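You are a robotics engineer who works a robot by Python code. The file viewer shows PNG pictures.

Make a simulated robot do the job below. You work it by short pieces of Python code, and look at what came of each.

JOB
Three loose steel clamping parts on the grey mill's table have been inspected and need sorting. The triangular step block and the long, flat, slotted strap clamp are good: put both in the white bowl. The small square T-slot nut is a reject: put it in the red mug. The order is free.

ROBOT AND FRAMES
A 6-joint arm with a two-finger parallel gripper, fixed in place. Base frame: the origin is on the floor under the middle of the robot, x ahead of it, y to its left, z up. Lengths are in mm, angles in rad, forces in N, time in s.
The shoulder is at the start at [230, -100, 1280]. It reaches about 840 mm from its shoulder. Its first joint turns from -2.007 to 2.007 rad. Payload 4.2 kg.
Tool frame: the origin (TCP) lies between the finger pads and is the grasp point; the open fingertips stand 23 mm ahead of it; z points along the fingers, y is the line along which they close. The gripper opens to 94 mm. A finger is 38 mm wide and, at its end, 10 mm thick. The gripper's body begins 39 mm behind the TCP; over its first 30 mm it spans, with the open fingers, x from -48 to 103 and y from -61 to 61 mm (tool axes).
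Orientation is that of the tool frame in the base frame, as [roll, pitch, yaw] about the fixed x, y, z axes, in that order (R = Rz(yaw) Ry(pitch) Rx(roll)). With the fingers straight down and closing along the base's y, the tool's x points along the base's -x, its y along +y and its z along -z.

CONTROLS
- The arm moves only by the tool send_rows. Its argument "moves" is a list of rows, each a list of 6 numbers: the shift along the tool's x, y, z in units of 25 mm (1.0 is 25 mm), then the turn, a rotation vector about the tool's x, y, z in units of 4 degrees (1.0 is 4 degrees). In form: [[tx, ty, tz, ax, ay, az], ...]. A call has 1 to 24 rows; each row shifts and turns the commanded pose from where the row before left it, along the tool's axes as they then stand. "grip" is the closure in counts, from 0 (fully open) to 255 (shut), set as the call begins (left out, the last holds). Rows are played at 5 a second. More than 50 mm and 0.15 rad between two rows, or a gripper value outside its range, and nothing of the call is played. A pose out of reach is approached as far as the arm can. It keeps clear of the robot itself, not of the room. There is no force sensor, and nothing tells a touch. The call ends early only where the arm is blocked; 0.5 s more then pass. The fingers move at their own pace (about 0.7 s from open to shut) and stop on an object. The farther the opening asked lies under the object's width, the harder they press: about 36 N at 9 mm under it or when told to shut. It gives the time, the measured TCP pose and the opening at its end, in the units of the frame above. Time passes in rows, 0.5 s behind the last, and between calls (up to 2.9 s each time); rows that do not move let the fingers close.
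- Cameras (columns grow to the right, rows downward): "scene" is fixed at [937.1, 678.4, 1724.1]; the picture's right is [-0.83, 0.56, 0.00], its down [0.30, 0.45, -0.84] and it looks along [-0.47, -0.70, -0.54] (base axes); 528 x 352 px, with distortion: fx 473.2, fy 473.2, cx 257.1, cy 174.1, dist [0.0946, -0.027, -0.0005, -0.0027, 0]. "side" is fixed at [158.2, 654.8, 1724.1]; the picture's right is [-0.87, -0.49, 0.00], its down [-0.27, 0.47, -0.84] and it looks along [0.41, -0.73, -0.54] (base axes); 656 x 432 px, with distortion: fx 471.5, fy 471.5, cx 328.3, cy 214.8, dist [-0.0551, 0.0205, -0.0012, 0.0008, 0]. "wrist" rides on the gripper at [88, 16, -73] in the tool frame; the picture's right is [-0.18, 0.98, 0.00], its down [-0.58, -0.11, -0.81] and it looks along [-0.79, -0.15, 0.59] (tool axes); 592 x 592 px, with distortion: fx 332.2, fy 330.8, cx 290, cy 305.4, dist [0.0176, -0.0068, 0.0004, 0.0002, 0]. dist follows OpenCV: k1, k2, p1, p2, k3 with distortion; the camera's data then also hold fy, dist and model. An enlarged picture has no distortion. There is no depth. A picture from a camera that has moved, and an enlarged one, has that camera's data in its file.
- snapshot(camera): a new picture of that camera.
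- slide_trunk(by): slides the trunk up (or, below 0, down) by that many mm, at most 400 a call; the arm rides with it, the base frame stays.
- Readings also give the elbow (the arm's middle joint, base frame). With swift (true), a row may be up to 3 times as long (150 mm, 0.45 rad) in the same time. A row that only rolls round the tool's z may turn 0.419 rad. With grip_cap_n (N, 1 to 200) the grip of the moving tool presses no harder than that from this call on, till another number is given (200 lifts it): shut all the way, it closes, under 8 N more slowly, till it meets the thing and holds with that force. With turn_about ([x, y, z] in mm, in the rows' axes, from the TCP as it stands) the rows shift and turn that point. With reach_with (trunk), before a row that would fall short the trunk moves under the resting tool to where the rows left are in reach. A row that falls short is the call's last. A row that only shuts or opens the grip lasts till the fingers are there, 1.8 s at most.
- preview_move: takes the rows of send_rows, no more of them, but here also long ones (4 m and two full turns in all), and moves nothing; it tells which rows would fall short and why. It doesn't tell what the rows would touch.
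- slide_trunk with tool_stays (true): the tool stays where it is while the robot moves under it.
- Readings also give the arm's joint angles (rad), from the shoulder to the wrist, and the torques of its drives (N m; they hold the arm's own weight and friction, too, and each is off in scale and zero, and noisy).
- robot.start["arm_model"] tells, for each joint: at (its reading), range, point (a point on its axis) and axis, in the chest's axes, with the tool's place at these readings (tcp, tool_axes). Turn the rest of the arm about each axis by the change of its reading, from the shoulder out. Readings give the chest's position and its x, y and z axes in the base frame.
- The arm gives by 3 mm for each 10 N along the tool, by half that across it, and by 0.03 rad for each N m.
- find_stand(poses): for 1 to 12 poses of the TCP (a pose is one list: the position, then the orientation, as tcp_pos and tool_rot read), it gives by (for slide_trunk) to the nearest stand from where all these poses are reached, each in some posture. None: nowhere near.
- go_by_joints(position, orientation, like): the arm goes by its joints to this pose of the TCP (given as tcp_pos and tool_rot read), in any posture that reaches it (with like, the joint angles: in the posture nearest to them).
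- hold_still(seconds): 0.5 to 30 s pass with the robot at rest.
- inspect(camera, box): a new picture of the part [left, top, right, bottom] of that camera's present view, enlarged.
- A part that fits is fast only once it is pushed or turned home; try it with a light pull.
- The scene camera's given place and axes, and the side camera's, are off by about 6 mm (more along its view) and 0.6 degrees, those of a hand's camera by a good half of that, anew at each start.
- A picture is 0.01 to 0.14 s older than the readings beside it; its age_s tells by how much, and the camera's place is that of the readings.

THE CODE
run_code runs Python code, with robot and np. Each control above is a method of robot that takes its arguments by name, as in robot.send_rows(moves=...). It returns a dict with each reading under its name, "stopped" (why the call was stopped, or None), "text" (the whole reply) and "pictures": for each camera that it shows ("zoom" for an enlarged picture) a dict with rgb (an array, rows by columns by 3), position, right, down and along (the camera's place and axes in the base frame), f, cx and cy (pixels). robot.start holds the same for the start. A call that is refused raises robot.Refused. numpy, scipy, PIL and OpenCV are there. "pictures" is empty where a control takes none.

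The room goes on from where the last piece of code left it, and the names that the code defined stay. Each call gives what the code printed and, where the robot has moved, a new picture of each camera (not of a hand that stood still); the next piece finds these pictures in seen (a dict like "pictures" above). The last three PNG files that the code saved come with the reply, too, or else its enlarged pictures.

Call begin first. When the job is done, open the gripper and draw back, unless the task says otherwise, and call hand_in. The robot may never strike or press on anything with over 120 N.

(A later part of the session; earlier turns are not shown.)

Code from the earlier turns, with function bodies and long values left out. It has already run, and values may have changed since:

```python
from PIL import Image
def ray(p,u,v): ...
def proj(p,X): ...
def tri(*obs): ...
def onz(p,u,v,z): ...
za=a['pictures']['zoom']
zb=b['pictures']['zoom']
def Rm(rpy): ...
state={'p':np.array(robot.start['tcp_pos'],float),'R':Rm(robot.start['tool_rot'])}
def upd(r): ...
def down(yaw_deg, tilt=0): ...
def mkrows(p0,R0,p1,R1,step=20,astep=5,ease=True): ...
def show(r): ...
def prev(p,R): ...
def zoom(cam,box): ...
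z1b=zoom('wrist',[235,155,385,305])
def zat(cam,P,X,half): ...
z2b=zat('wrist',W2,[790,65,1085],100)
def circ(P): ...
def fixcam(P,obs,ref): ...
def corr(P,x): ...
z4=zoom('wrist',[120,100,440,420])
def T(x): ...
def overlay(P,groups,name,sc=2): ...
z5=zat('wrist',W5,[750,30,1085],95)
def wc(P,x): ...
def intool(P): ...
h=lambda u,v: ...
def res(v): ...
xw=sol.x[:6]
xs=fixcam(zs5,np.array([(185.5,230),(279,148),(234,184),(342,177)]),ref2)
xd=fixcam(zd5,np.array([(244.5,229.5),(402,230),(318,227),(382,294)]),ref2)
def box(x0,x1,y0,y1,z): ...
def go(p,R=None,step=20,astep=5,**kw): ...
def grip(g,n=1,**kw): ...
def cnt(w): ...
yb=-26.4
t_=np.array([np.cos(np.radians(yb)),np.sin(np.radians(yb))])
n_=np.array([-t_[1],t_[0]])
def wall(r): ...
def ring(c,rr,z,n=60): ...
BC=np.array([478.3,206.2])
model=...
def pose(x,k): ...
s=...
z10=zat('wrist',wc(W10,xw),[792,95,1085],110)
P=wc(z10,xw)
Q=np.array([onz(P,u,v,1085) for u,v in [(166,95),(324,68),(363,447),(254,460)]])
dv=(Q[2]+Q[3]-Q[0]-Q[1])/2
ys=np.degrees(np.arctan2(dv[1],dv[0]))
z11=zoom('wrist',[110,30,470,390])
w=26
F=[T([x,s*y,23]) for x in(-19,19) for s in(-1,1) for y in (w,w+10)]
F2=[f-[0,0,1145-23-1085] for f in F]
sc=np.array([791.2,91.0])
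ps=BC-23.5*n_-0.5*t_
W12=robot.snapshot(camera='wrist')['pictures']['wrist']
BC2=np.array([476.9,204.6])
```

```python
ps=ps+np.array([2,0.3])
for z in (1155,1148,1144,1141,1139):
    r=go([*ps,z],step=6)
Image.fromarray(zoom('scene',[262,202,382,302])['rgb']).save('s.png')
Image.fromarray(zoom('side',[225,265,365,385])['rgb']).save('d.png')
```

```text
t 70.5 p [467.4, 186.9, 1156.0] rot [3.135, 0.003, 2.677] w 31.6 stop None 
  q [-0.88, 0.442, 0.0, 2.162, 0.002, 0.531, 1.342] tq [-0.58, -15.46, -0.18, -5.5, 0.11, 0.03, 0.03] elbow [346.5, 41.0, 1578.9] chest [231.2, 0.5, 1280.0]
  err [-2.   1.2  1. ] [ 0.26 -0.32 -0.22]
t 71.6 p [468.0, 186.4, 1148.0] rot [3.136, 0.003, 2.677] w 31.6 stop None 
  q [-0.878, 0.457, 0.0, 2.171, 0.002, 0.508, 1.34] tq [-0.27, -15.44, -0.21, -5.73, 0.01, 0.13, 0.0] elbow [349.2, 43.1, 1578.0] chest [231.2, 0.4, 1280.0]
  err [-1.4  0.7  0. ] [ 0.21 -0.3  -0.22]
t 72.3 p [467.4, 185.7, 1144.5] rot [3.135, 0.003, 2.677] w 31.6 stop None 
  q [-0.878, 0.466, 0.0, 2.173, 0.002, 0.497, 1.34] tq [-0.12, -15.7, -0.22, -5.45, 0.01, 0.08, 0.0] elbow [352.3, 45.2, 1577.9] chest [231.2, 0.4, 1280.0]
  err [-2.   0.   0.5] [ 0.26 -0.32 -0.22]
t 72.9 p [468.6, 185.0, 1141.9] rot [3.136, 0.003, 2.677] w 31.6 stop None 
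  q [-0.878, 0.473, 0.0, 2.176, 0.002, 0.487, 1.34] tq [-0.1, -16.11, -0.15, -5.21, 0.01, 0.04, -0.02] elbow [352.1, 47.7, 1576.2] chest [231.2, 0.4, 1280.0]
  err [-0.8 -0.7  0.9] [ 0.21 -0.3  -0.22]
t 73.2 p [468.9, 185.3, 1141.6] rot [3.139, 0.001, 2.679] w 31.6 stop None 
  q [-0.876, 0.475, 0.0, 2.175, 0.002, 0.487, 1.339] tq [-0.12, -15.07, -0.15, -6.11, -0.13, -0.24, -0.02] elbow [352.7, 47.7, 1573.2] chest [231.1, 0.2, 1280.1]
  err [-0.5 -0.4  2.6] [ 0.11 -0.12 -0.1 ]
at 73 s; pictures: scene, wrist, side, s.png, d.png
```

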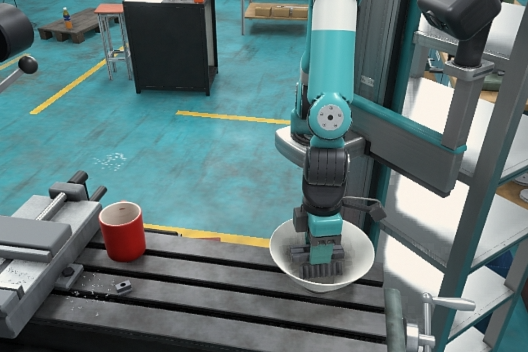

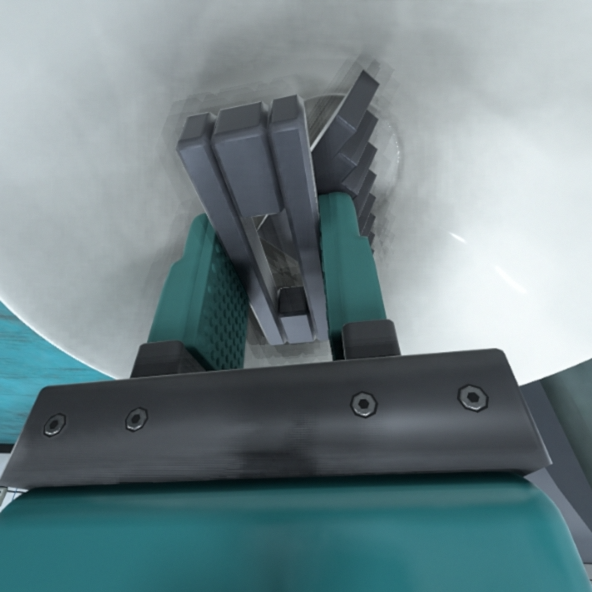

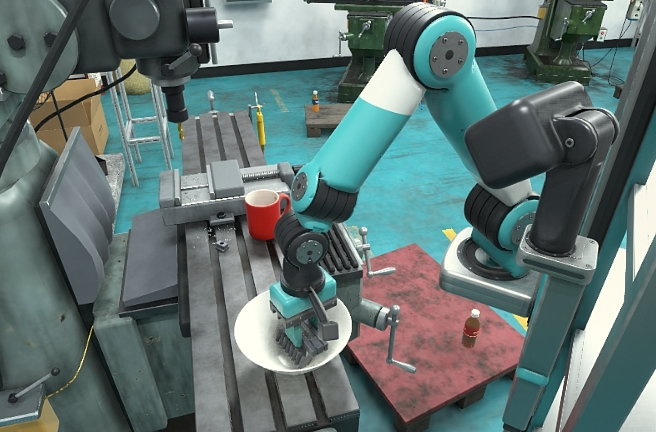

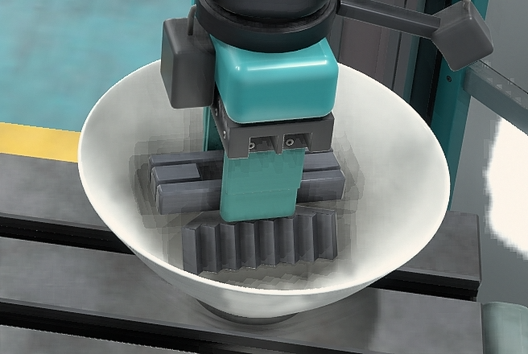

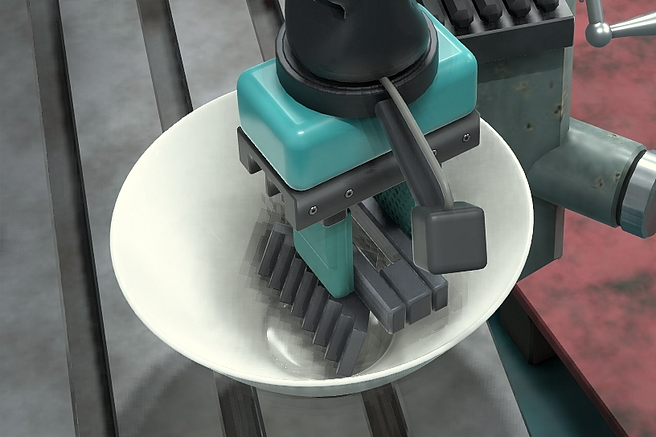

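```python
r=go([*ps,1140.5],step=6)
grip(cnt(39),n=6)
Image.fromarray(robot.snapshot(camera='wrist')['pictures']['wrist']['rgb']).save('w0.png')
r=go([*ps,1146],step=3)
grip(cnt(45),n=3)
Image.fromarray(robot.snapshot(camera='wrist')['pictures']['wrist']['rgb']).save('w1.png')
r=go([*ps,1170],step=6)
r=go([*ps,1230],step=15)
Image.fromarray(zoom('scene',[262,202,382,302])['rgb']).save('s.png')
```

```text
t 73.7 p [467.7, 185.2, 1142.2] rot [3.135, 0.005, 2.677] w 31.6 stop None 
  q [-0.88, 0.473, 0.0, 2.176, 0.003, 0.487, 1.342] tq [-0.73, -15.15, -0.21, -5.4, -0.05, 0.02, 0.02] elbow [351.7, 46.7, 1576.0] chest [231.2, 0.4, 1280.0]
  err [-1.7 -0.5  1.7] [ 0.21 -0.42 -0.22]
t 75.2 p [466.7, 185.5, 1141.6] rot [3.135, 0.001, 2.679] w 39.2 stop None 
  q [-0.878, 0.471, 0.0, 2.176, 0.0, 0.487, 1.34] tq [-0.43, -13.78, -0.21, -5.19, -0.01, -0.2, 0.03] elbow [352.6, 47.8, 1575.2] chest [231.0, 0.3, 1280.1]
t 76.3 p [469.6, 186.4, 1146.3] rot [3.137, 0.004, 2.678] w 39.5 stop None 
  q [-0.876, 0.464, 0.0, 2.169, 0.002, 0.503, 1.339] tq [-0.56, -14.82, -0.2, -5.19, 0.05, 0.17, 0.04] elbow [351.1, 44.5, 1575.3] chest [231.1, 0.3, 1280.0]
  err [0.2 0.7 0.3] [ 0.13 -0.32 -0.16]
t 77.3 p [469.7, 186.5, 1146.3] rot [3.137, 0.004, 2.678] w 44.5 stop None 
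  q [-0.876, 0.464, 0.0, 2.169, 0.002, 0.503, 1.339] tq [-0.23, -14.52, -0.26, -4.91, 0.02, 0.1, -0.03] elbow [351.1, 44.5, 1575.3] chest [231.2, 0.4, 1280.0]
t 78.7 p [469.7, 185.6, 1170.6] rot [3.137, 0.004, 2.678] w 44.5 stop None 
  q [-0.876, 0.405, 0.0, 2.157, 0.002, 0.574, 1.339] tq [0.07, -13.89, -0.24, -5.19, 0.0, 0.16, -0.05] elbow [339.9, 33.3, 1587.1] chest [231.1, 0.3, 1280.0]
  err [ 0.3 -0.1  0.6] [ 0.13 -0.32 -0.16]
t 80.2 p [468.7, 184.5, 1229.5] rot [3.137, 0.004, 2.678] w 44.5 stop None 
  q [-0.876, 0.274, 0.0, 2.107, 0.002, 0.756, 1.339] tq [0.02, -12.51, -0.22, -6.35, 0.02, 0.15, -0.03] elbow [312.2, -1.6, 1605.2] chest [231.1, 0.4, 1280.0]
  err [-0.7 -1.2 -0.5] [ 0.13 -0.32 -0.16]
at 80 s; pictures: scene, wrist, side, w0.png, w1.png, s.png
```

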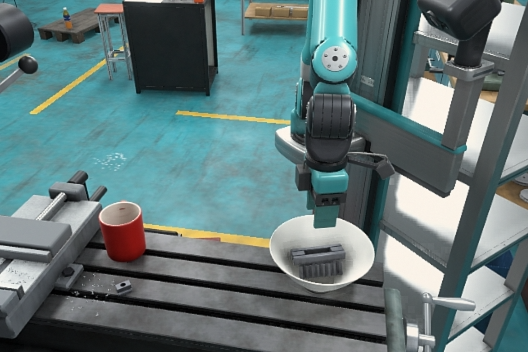

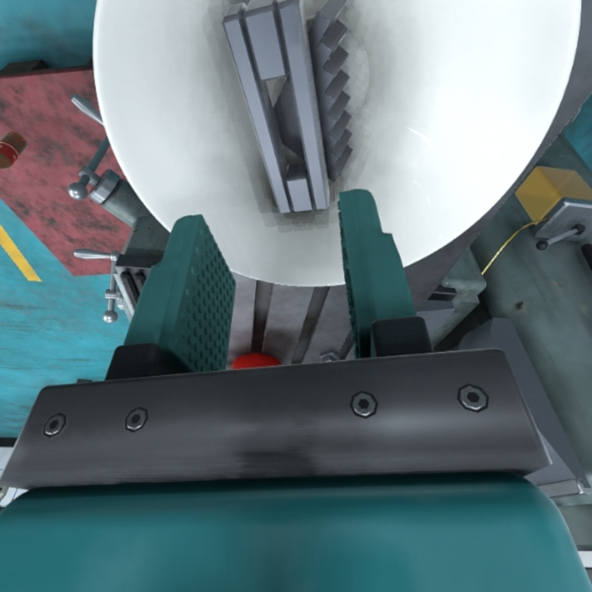

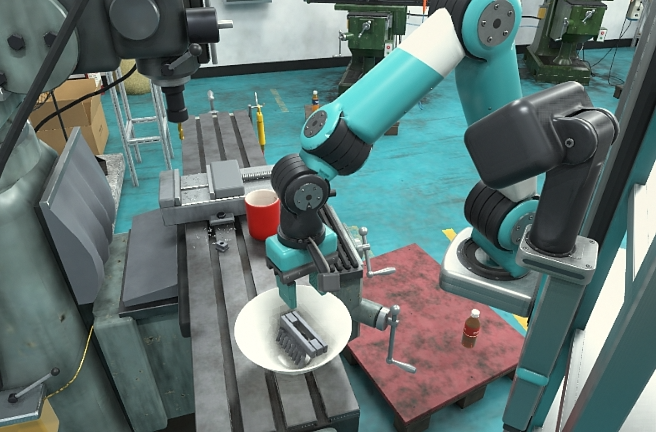

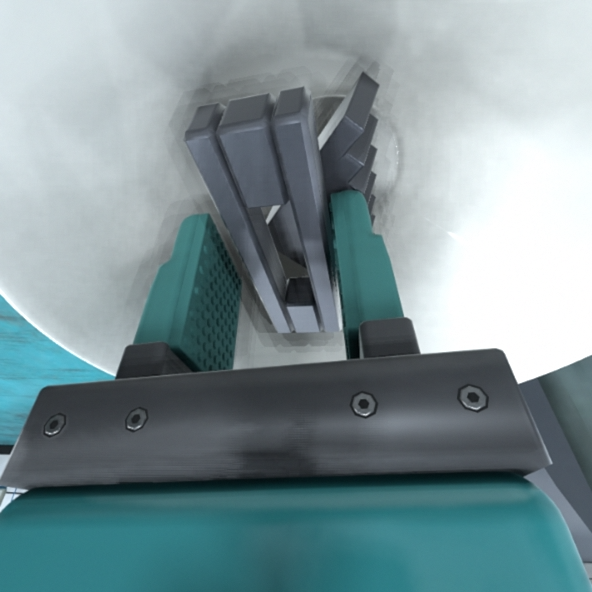

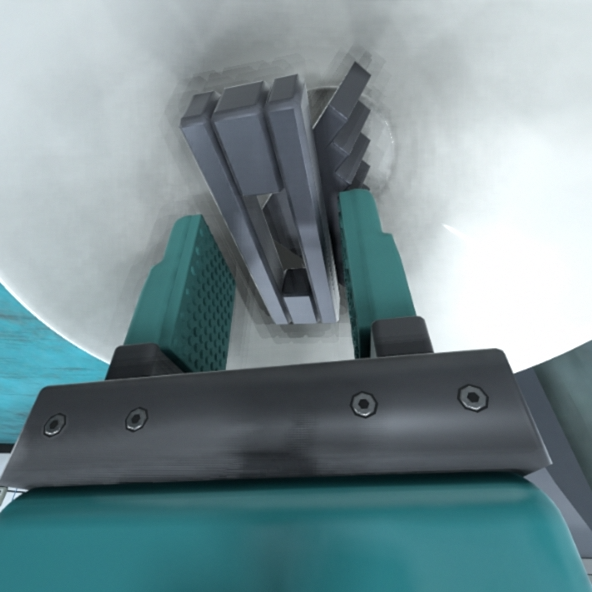

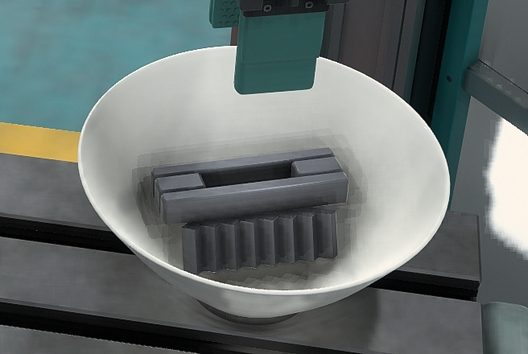

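```python
r=go([620,60,1270],down(-15),step=25,grip=cnt(70))
r=go([700,-70,1270],down(-3),step=22)
W13=robot.snapshot(camera='wrist')['pictures']['wrist']
z13=zat('wrist',wc(W13,xw),[747,-83,1150],110)
r=go([745,-80,1230],down(-3),step=15)
W14=robot.snapshot(camera='wrist')['pictures']['wrist']
z14=zat('wrist',wc(W14,xw),[747,-83,1155],130)
```

```text
t 82.8 p [619.5, 60.5, 1271.6] rot [3.135, 0.002, 2.879] w 69.6 stop None 
  q [-0.387, 0.328, 0.0, 1.869, -0.007, 0.939, 0.654] tq [-0.32, -14.07, -0.24, -7.01, 0.1, 0.17, -0.01] elbow [363.5, -42.7, 1599.3] chest [231.2, 0.3, 1280.0]
  err [-0.5  0.5  1.6] [ 0.34 -0.21 -0.05]
t 85.1 p [698.5, -71.2, 1269.4] rot [3.138, 0.004, 3.086] w 69.6 stop None 
  q [-0.061, 0.454, 0.0, 1.674, -0.002, 1.011, 0.12] tq [0.06, -16.38, -0.19, -6.98, 0.1, 0.05, -0.05] elbow [416.3, -88.7, 1578.6] chest [231.2, 0.3, 1280.0]
  err [-1.5 -1.2 -0.6] [ 0.19 -0.24 -0.18]
t 86.7 p [743.5, -83.6, 1229.3] rot [3.138, 0.002, 3.084] w 69.6 stop None 
  q [-0.037, 0.62, 0.0, 1.524, -0.002, 0.997, 0.094] tq [-0.02, -19.56, -0.16, -7.15, 0.01, 0.04, -0.05] elbow [465.9, -91.2, 1544.3] chest [231.2, 0.3, 1280.0]
  err [-1.5 -3.6 -0.7] [ 0.2  -0.13 -0.3 ]
at 87 s; pictures: scene, wrist, side, 132_zoom.png, 135_zoom.png
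```

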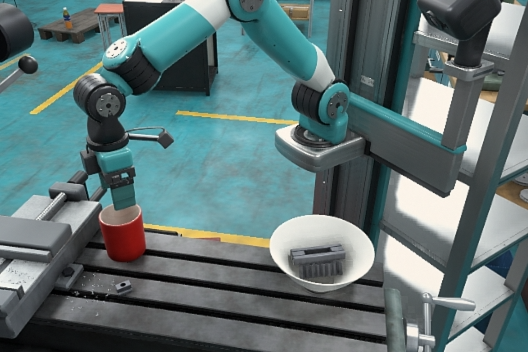

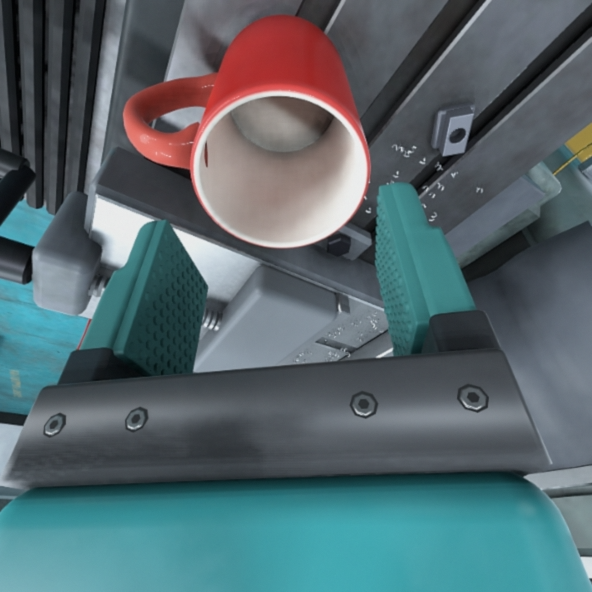

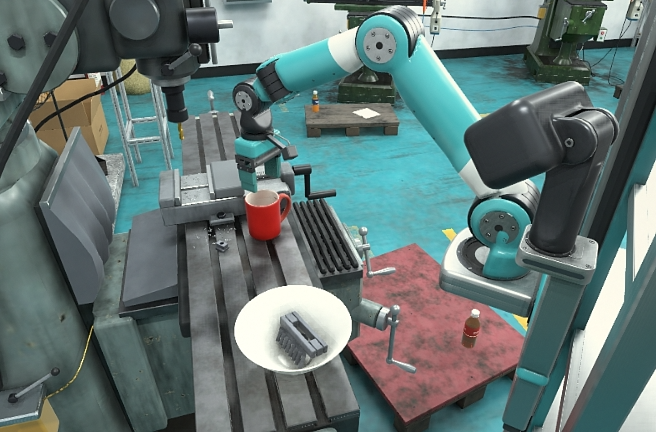

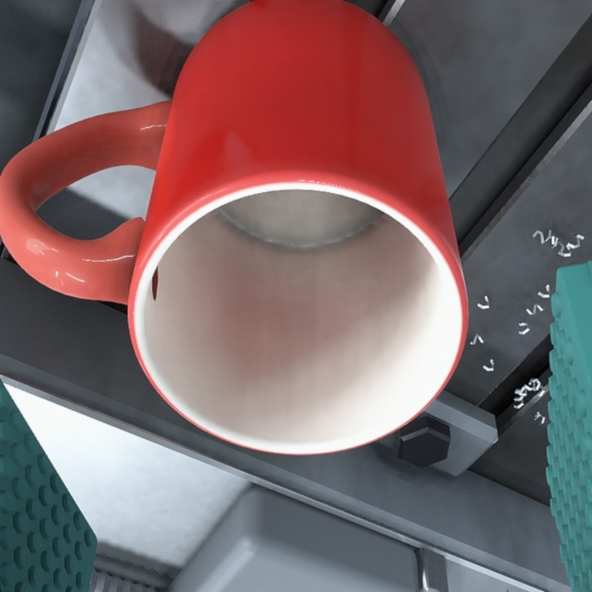

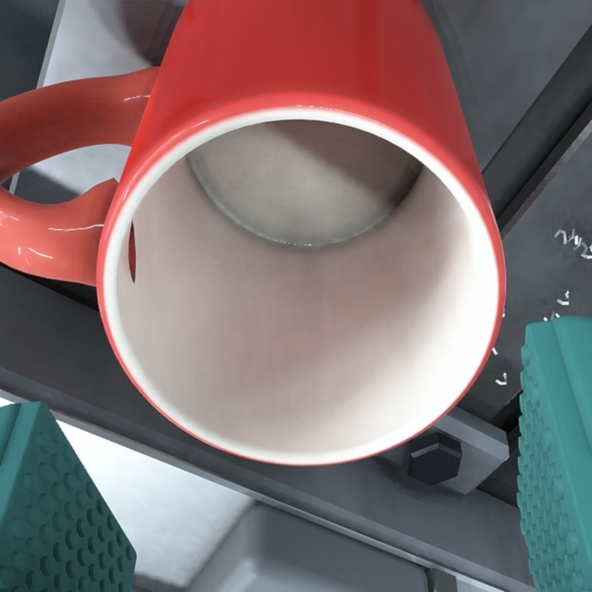

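```python
def rimpts(Z,c):
    im=Z['rgb'].astype(float);red=(im[...,0]-im[...,1])>55;out=[]
    for a in np.linspace(0,2*np.pi,48,endpoint=False):
        for rr in np.arange(100,260,.5):
            u,v=c[0]+rr*np.cos(a),c[1]+rr*np.sin(a)
            if not(0<=u<591 and 0<=v<591):break
            if red[int(round(v)),int(round(u))]: out.append((u,v));break
    return out
for Z,c in((z13,(298,318)),(z14,(300,287))):
    pp=rimpts(Z,c)
    for z in (1160,1163,1166,1169):
        Pq=np.array([onz(wc(Z,xw),*p,z) for p in pp]);c0,r0,_=circ(Pq)
        k=np.abs(np.linalg.norm(Pq[:,:2]-c0,axis=1)-r0)<1.2
        print(z,circ(Pq[k]),k.sum())
for z in (1070,1075,1080): print(z,circ([onz(wc(z14,xw),*p,z) for p in [(188,160),(215,205),(255,235),(305,245),(355,235),(395,208),(422,167)]]))
print('inner near',[np.linalg.norm(onz(wc(z14,xw),*p,1163)[:2]-[747,-83]) for p in[(300,120),(205,143),(398,146)]])
r=go([745,-60,1235],step=15)
r=go([780,20,1210],step=18)
r=go([791,21,1150],step=15,grip=cnt(40))
W15=robot.snapshot(camera='wrist')['pictures']['wrist']
z15=zat('wrist',wc(W15,xw),[791,21,1080],60)
```

```text
1160 (array([751.4, -84. ]), np.float64(39.7), 0.16) 39
1163 (array([749.1, -83.4]), np.float64(39.0), 0.15) 39
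1166 (array([746.8, -82.8]), np.float64(38.4), 0.15) 39
1169 (array([744.5, -82.1]), np.float64(37.7), 0.15) 39
1160 (array([750.3, -82.7]), np.float64(40.0), 0.13) 41
1163 (array([748.3, -82.1]), np.float64(39.1), 0.13) 41
1166 (array([746.4, -81.5]), np.float64(38.2), 0.12) 41
1169 (array([744.4, -81. ]), np.float64(37.3), 0.12) 41
1070 (array([749. , -82.5]), np.float64(35.2), 0.24)
1075 (array([747.1, -82. ]), np.float64(34.4), 0.23)
1080 (array([745. , -81.3]), np.float64(33.7), 0.21)
inner near [np.float64(36.416617086159974), np.float64(35.773314076277536), np.float64(37.07937432050334)]
t 87.8 p [743.6, -60.6, 1234.8] rot [3.14, 0.004, 3.084] w 69.6 stop None 
  q [-0.077, 0.616, 0.0, 1.513, 0.0, 1.009, 0.134] tq [-0.51, -19.72, -0.24, -6.89, -0.05, 0.08, 0.03] elbow [462.9, -80.1, 1545.9] chest [231.2, 0.3, 1280.0]
  err [-1.4 -0.6 -0.2] [ 0.08 -0.23 -0.3 ]
t 89.7 p [778.0, 18.6, 1210.3] rot [3.14, 0.004, 3.086] w 69.6 stop None 
  q [-0.213, 0.775, 0.0, 1.299, 0.0, 1.066, 0.269] tq [-0.05, -21.96, -0.18, -7.09, -0.08, 0.04, 0.03] elbow [496.9, -43.3, 1504.6] chest [231.2, 0.4, 1280.0]
  err [-2.  -1.4  0.3] [ 0.08 -0.23 -0.19]
t 91.4 p [789.9, 21.9, 1149.2] rot [3.14, 0.004, 3.086] w 39.6 stop None 
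  q [-0.213, 0.89, 0.0, 1.279, 0.0, 0.969, 0.271] tq [-0.17, -22.59, -0.21, -6.84, 0.02, 0.05, -0.02] elbow [519.7, -35.1, 1472.2] chest [231.2, 0.3, 1280.0]
  err [-1.1  0.9 -0.8] [ 0.08 -0.23 -0.19]
at 91 s; pictures: scene, wrist, side, 141_zoom.png
```

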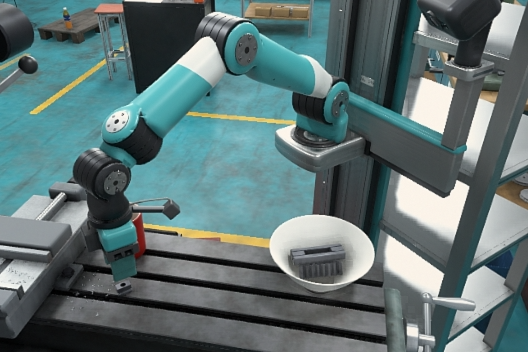

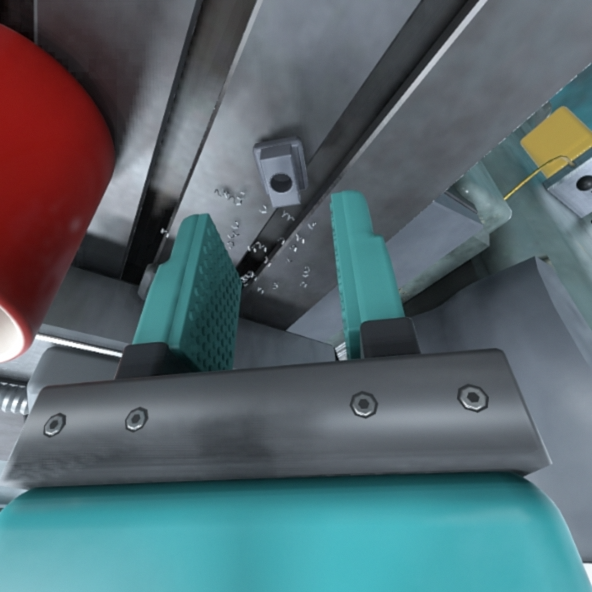

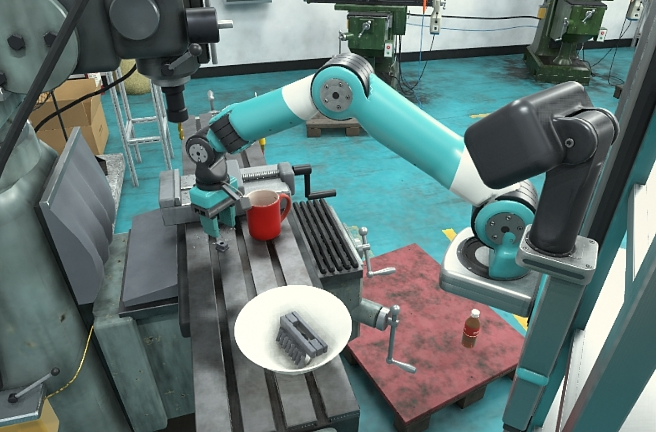

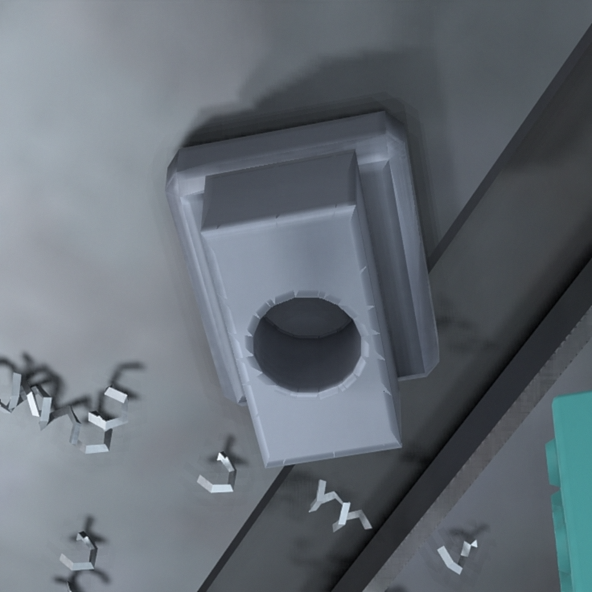

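```python
P=wc(z15,xw)
print(tri((P,306,343),(wc(z5,xw),333,397),(wc(z1b,xw),105.5,356),(wc(z4,xw),*h(782,770)),(wc(z2b,xw),64,338)))
zt=1085.5
Q=np.array([onz(P,u,v,zt) for u,v in [(201,231),(358,204),(401,447),(266,468)]]);print(Q,Q.mean(0))
dv=(Q[2]+Q[3]-Q[0]-Q[1])/2;yn=np.degrees(np.arctan2(dv[1],dv[0]));print(yn,np.linalg.norm(dv),np.linalg.norm(Q[0]-Q[1]))
for z in (1080,1078,1076,1074,1070,1068): print(z,proj(P,[[*Q[1][:2],z],[*Q[0][:2],z]]).round(0).tolist())
print('obs neck base (356,151),(206,176); flange bottom edge near (385,111),(178,149)')
```

```text
(array([ 790.8,   21.3, 1087.1]), [0.7, 0.5, 0.9, 0.4, 0.3])
[[ 779.5   15.7 1085.5]
 [ 780.3   29.3 1085.5]
 [ 805.2   27.6 1085.5]
 [ 804.5   14.3 1085.5]] [ 792.375   21.725 1085.5  ]
-3.554888669381348 24.998099927794556 13.62350909274112
1080 [[357.0, 169.0], [204.0, 197.0]]
1078 [[357.0, 157.0], [205.0, 184.0]]
1076 [[357.0, 145.0], [206.0, 172.0]]
1074 [[357.0, 133.0], [207.0, 160.0]]
1070 [[356.0, 110.0], [209.0, 137.0]]
1068 [[356.0, 98.0], [210.0, 126.0]]
obs neck base (356,151),(206,176); flange bottom edge near (385,111),(178,149)
at 91 s; pictures: none, as the robot has not moved
```

```python
nc=np.array([791.8,21.5])
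r=go([*nc,1115],down(-3.3),step=10,grip=cnt(30))
r=go([*nc,1102],step=4)
z16=zoom('wrist',[180,150,390,360])
P=wc(z16,xw)
w=15
F=[T([x,s_*y,23]) for x in(-19,19) for s_ in(-1,1) for y in (w,w+10)]
overlay(P,[(F,(255,255,0)),(Q,(255,0,0))],'o.png')
Image.fromarray(zoom('scene',[80,235,170,315])['rgb']).save('s.png')
Image.fromarray(zoom('side',[185,200,275,280])['rgb']).save('d.png')
```

```text
t 93.0 p [790.7, 20.9, 1114.5] rot [3.138, 0.004, 3.086] w 30.0 stop None 
  q [-0.213, 0.953, 0.0, 1.278, 0.0, 0.908, 0.269] tq [-0.07, -23.23, -0.29, -6.62, 0.01, 0.08, -0.03] elbow [529.4, -33.0, 1450.7] chest [231.2, 0.3, 1280.0]
  err [-1.1 -0.6 -0.5] [ 0.19 -0.24  0.12]
t 94.5 p [791.5, 22.5, 1100.8] rot [3.14, 0.004, 3.086] w 30.0 stop None 
  q [-0.215, 0.976, 0.0, 1.278, 0.0, 0.885, 0.272] tq [-0.36, -22.84, -0.25, -6.96, 0.05, 0.17, 0.0] elbow [534.7, -33.2, 1447.8] chest [231.2, 0.4, 1280.0]
  err [-0.3  1.  -1.2] [ 0.08 -0.23  0.11]
at 94 s; pictures: scene, wrist, side, o.png, s.png, d.png
```

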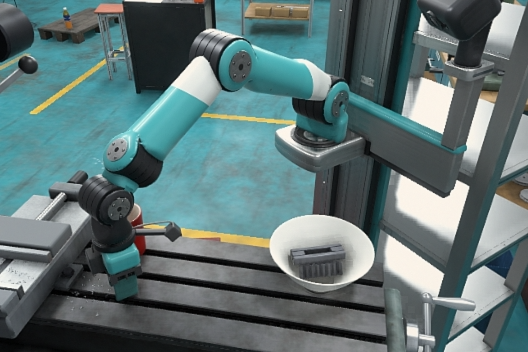

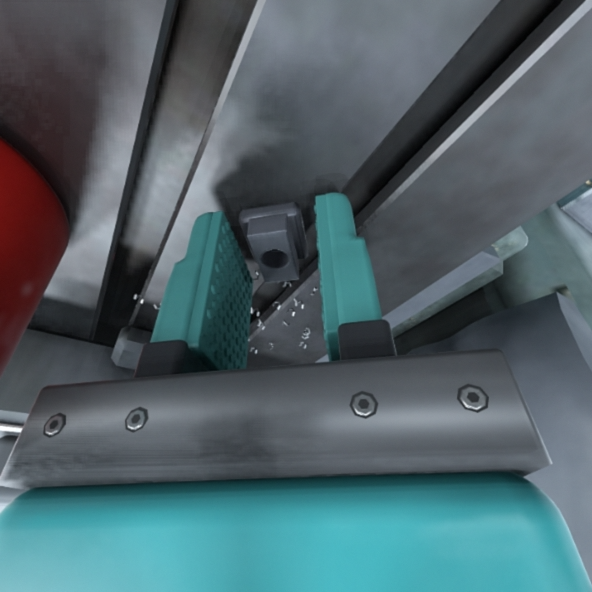

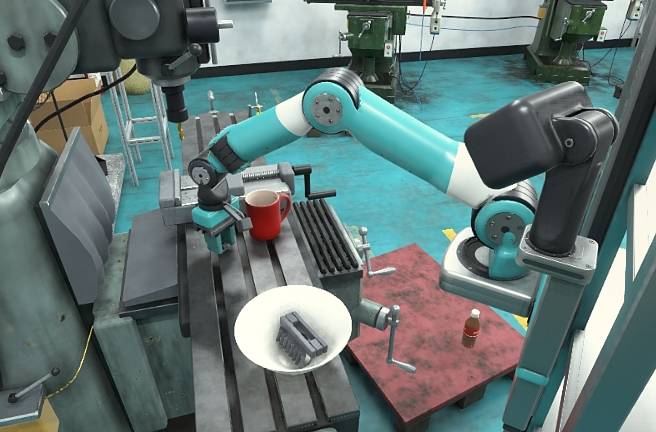

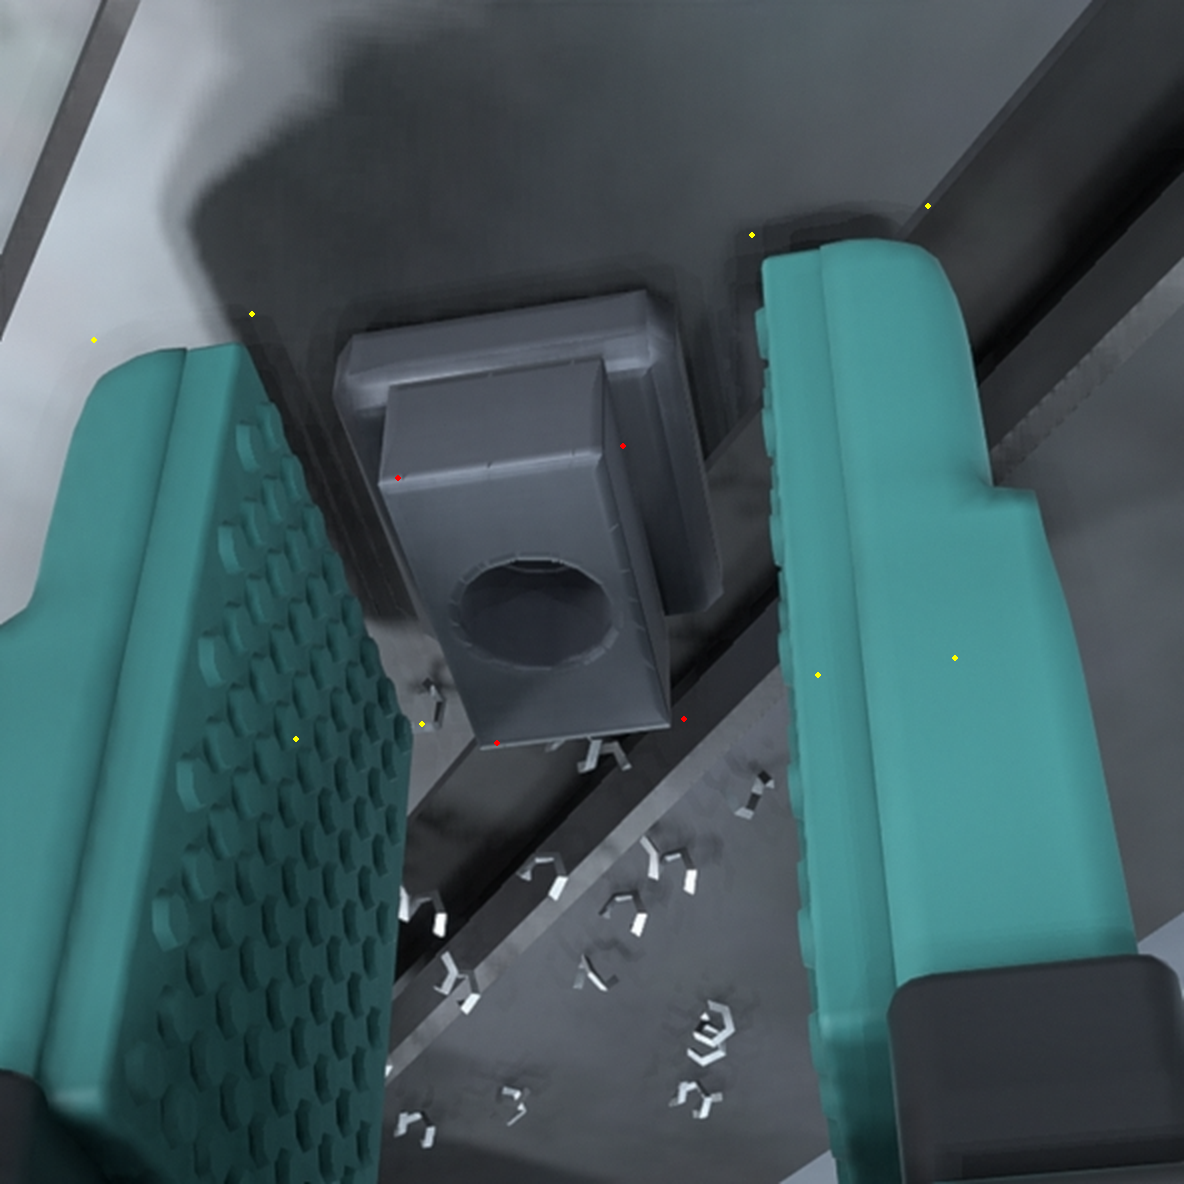

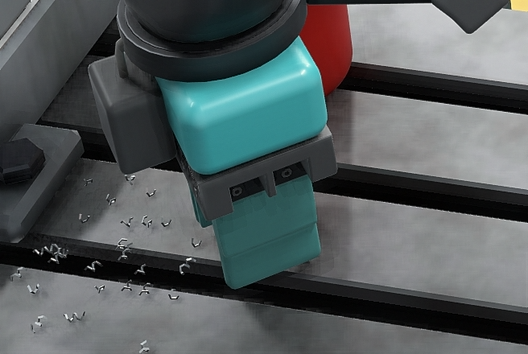

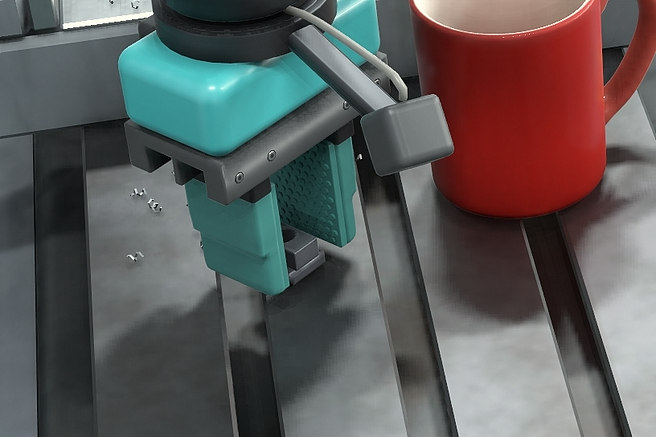

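```python
nc=np.array([791.8,20.8])
r=go([*nc,1102],step=4)
grip(255,n=6,grip_cap_n=20)
grip(255,n=2)
Image.fromarray(zoom('wrist',[180,150,390,360])['rgb']).save('w0.png')
r=go([*nc,1125],step=6)
z17=zoom('wrist',[180,150,390,360]);Image.fromarray(z17['rgb']).save('w1.png')
Image.fromarray(zoom('side',[185,195,275,275])['rgb']).save('d.png')
```

```text
t 94.9 p [789.8, 21.9, 1101.9] rot [3.138, 0.004, 3.086] w 30.0 stop None 
  q [-0.215, 0.974, 0.0, 1.283, 0.0, 0.881, 0.271] tq [0.0, -23.45, -0.22, -6.5, -0.01, 0.04, -0.06] elbow [534.7, -33.2, 1447.8] chest [231.2, 0.3, 1280.0]
  err [-2.   1.1 -0.1] [ 0.19 -0.24  0.12]
t 97.1 p [790.1, 21.7, 1102.4] rot [3.138, 0.004, 3.086] w 12.4 stop None 
  q [-0.213, 0.974, 0.0, 1.281, -0.002, 0.883, 0.271] tq [-0.13, -22.87, -0.17, -6.72, 0.05, 0.1, 0.0] elbow [532.0, -36.4, 1448.3] chest [231.2, 0.3, 1280.0]
t 97.6 p [790.1, 21.7, 1102.4] rot [3.138, 0.004, 3.086] w 12.4 stop None 
  q [-0.213, 0.974, 0.0, 1.281, -0.002, 0.883, 0.271] tq [-0.23, -22.82, -0.24, -6.64, 0.05, 0.11, -0.02] elbow [532.0, -36.4, 1448.3] chest [231.2, 0.3, 1280.0]
t 99.1 p [789.8, 21.3, 1125.3] rot [3.138, 0.004, 3.086] w 12.4 stop None 
  q [-0.213, 0.932, 0.0, 1.281, -0.002, 0.925, 0.271] tq [-0.56, -22.99, -0.24, -7.24, 0.07, 0.21, 0.01] elbow [525.8, -38.5, 1457.3] chest [231.2, 0.3, 1280.0]
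  err [-2.   0.5  0.3] [ 0.19 -0.24  0.12]
at 99 s; pictures: scene, wrist, side, w0.png, w1.png, d.png
```

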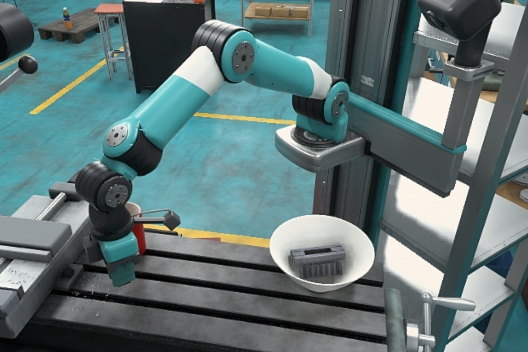

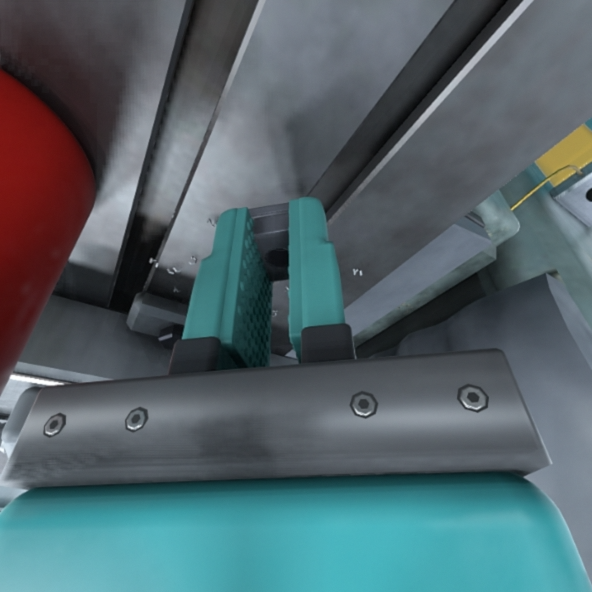

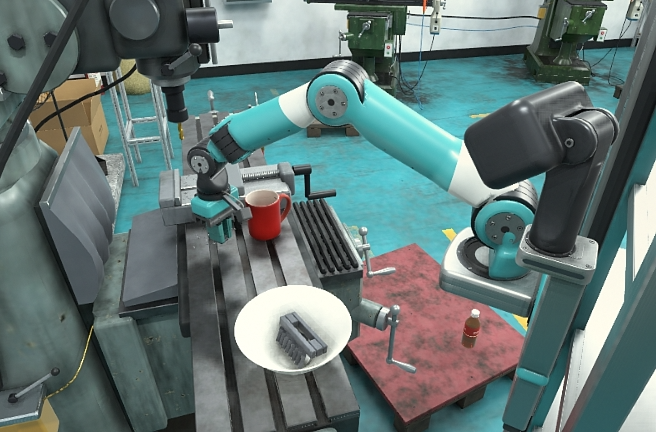

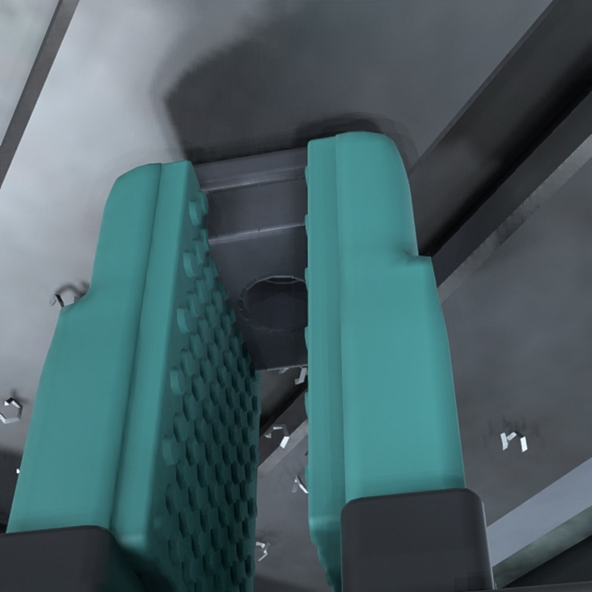

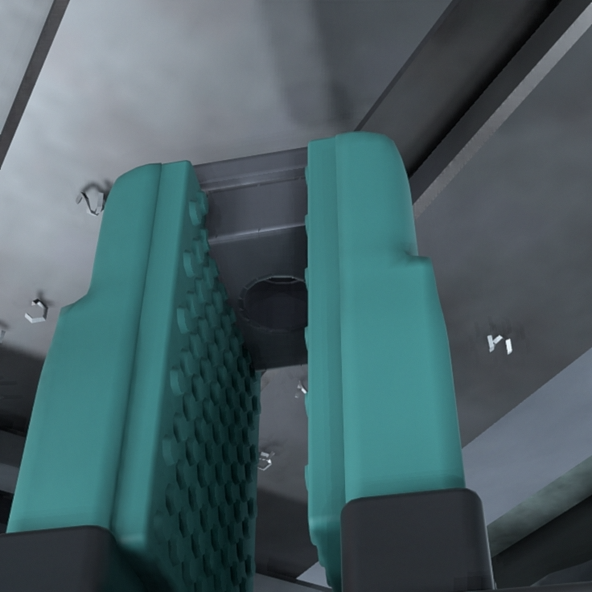

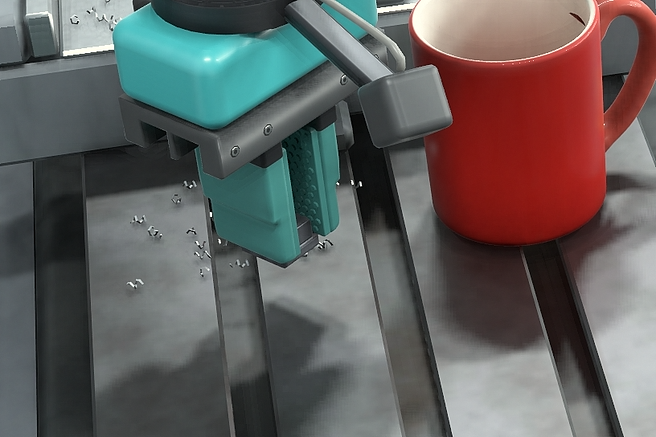

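```python
print('handle top',tri((corr(za,xs),232,24.5),(corr(zb,xd),450,74)))
MC=np.array([747.0,-82.0])
r=go([790,22,1222],step=15)
r=go([MC[0]+1,MC[1],1222],step=15)
r=go([MC[0]+1,MC[1],1203],step=8)
z18=zoom('wrist',[140,90,430,380])
pp=[]
overlay(wc(z18,xw),[(ring(MC,38.5,1165),(0,0,255)),(ring(state['p'][:2],31.5,1165),(0,255,0))],'o.png')
print(z18['position']-state['R']@np.array([88,16,-73.]))
```

```text
handle top (array([ 724.9, -137.6, 1153.2]), [0.8, 0.8])
t 101.3 p [787.8, 22.8, 1222.6] rot [3.138, 0.004, 3.086] w 12.4 stop None 
  q [-0.216, 0.792, 0.0, 1.223, -0.002, 1.124, 0.274] tq [-0.41, -21.66, -0.18, -7.62, 0.13, 0.12, -0.03] elbow [498.1, -42.6, 1501.6] chest [231.1, 0.4, 1280.0]
  err [-2.2  0.8  0.6] [ 0.19 -0.24  0.12]
t 103.5 p [748.2, -82.6, 1222.6] rot [3.138, 0.004, 3.086] w 12.4 stop None 
  q [-0.033, 0.639, 0.0, 1.513, -0.003, 0.986, 0.093] tq [-0.31, -19.86, -0.2, -7.09, 0.12, 0.08, -0.05] elbow [465.7, -91.8, 1538.5] chest [231.1, 0.3, 1280.0]
  err [ 0.2 -0.6  0.6] [ 0.19 -0.24  0.12]
t 104.8 p [747.2, -82.1, 1202.8] rot [3.138, 0.004, 3.086] w 12.4 stop None 
  q [-0.035, 0.663, 0.0, 1.534, -0.002, 0.939, 0.093] tq [-0.61, -20.37, -0.19, -6.84, 0.05, 0.05, 0.01] elbow [474.2, -92.4, 1534.2] chest [231.2, 0.3, 1280.0]
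  err [-0.8 -0.1 -0.2] [ 0.19 -0.24  0.12]
[ 747.68067779  -80.71915315 1202.89557229]
at 105 s; pictures: scene, wrist, side, o.png
```

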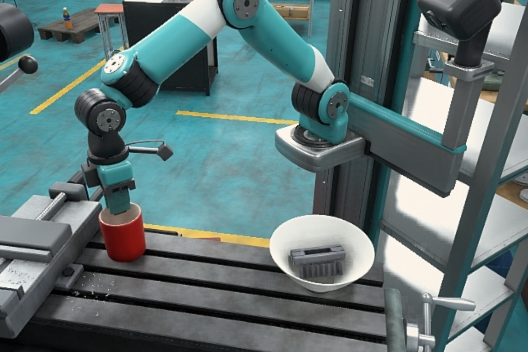

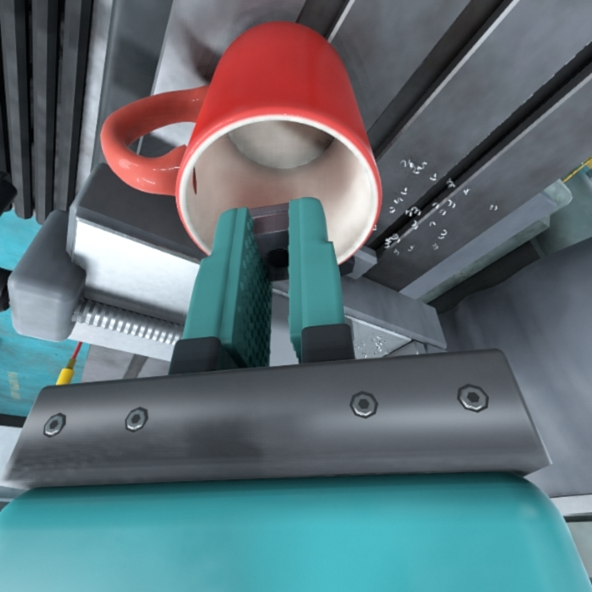

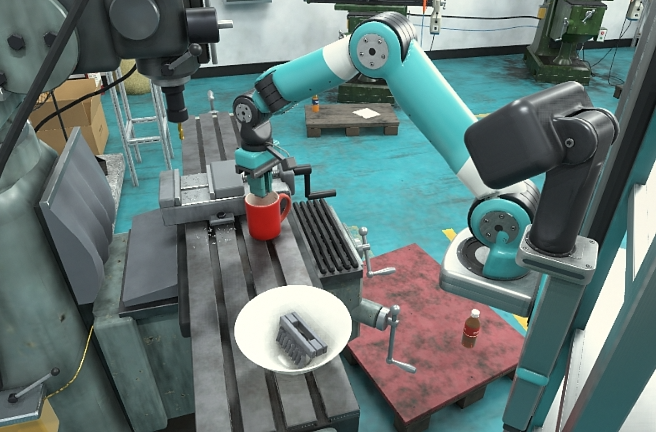

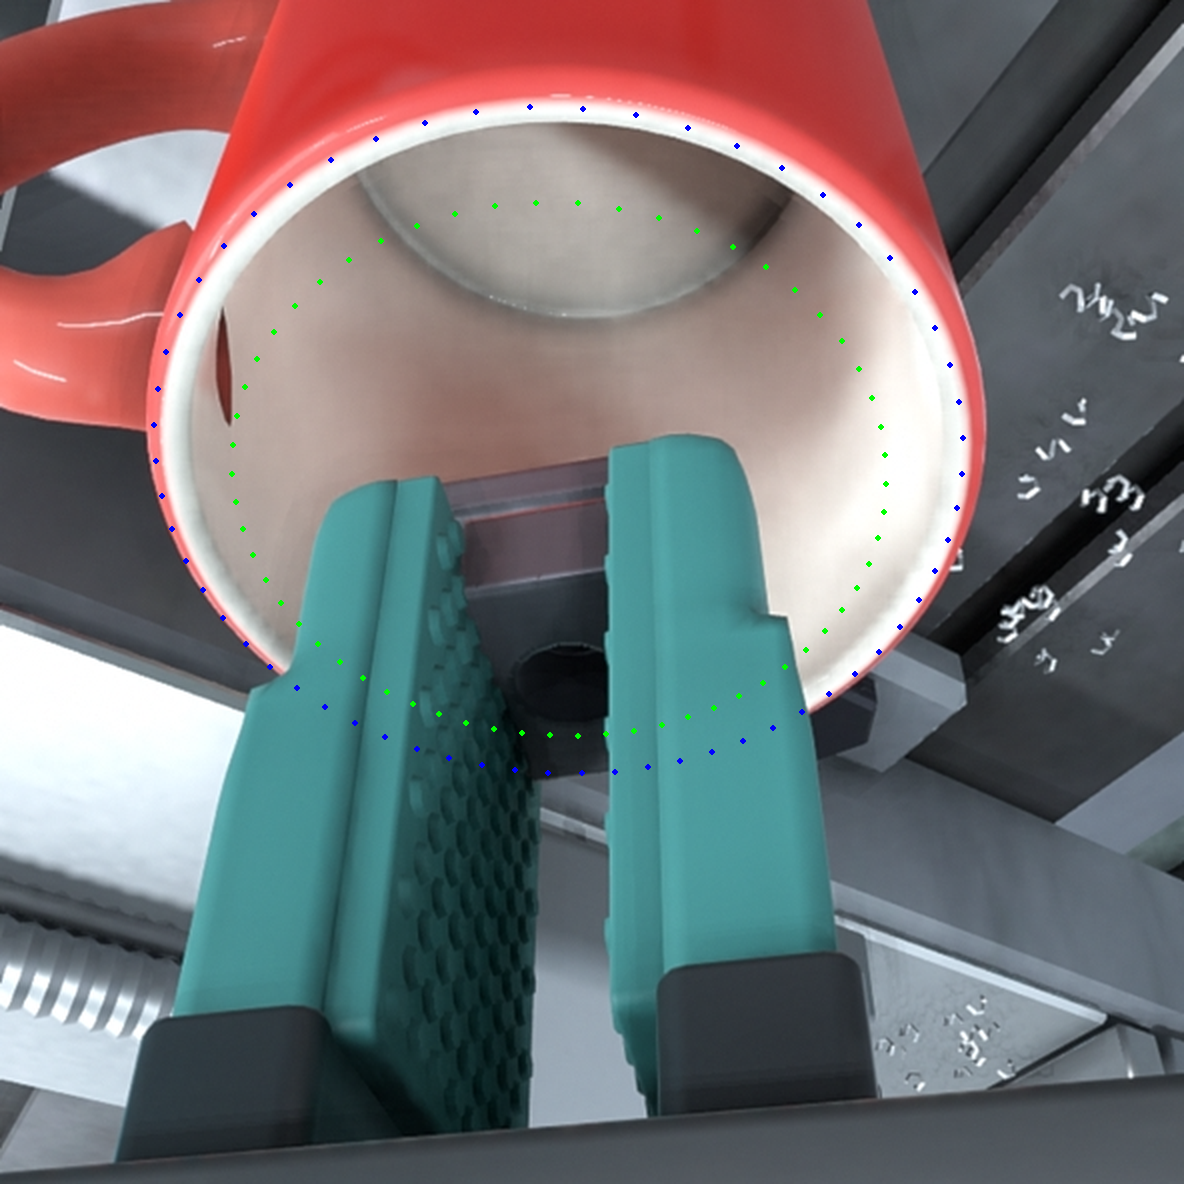

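```python
pm=np.array([747.6,-81.6])
r=go([*pm,1165],step=8)
r=go([*pm,1145],step=5)
Image.fromarray(zoom('side',[220,150,310,245])['rgb']).save('d.png')
Image.fromarray(zoom('scene',[70,165,180,270])['rgb']).save('s.png')
```

```text
t 106.7 p [748.2, -80.3, 1164.5] rot [3.138, 0.002, 3.086] w 12.4 stop None 
  q [-0.035, 0.723, 0.0, 1.562, -0.002, 0.853, 0.093] tq [-0.21, -20.15, -0.21, -6.73, -0.01, 0.03, -0.01] elbow [487.5, -88.7, 1517.9] chest [231.1, 0.3, 1280.0]
  err [ 0.6  1.3 -0.5] [ 0.2  -0.13  0.11]
t 108.1 p [746.0, -81.2, 1145.0] rot [3.138, 0.004, 3.086] w 12.4 stop None 
  q [-0.037, 0.752, 0.0, 1.58, -0.002, 0.806, 0.094] tq [-0.04, -19.79, -0.2, -6.3, -0.09, 0.04, -0.04] elbow [493.4, -89.0, 1511.4] chest [231.1, 0.3, 1280.0]
  err [-1.6  0.4  0. ] [ 0.19 -0.24  0.12]
at 108 s; pictures: scene, wrist, side, d.png, s.png
```

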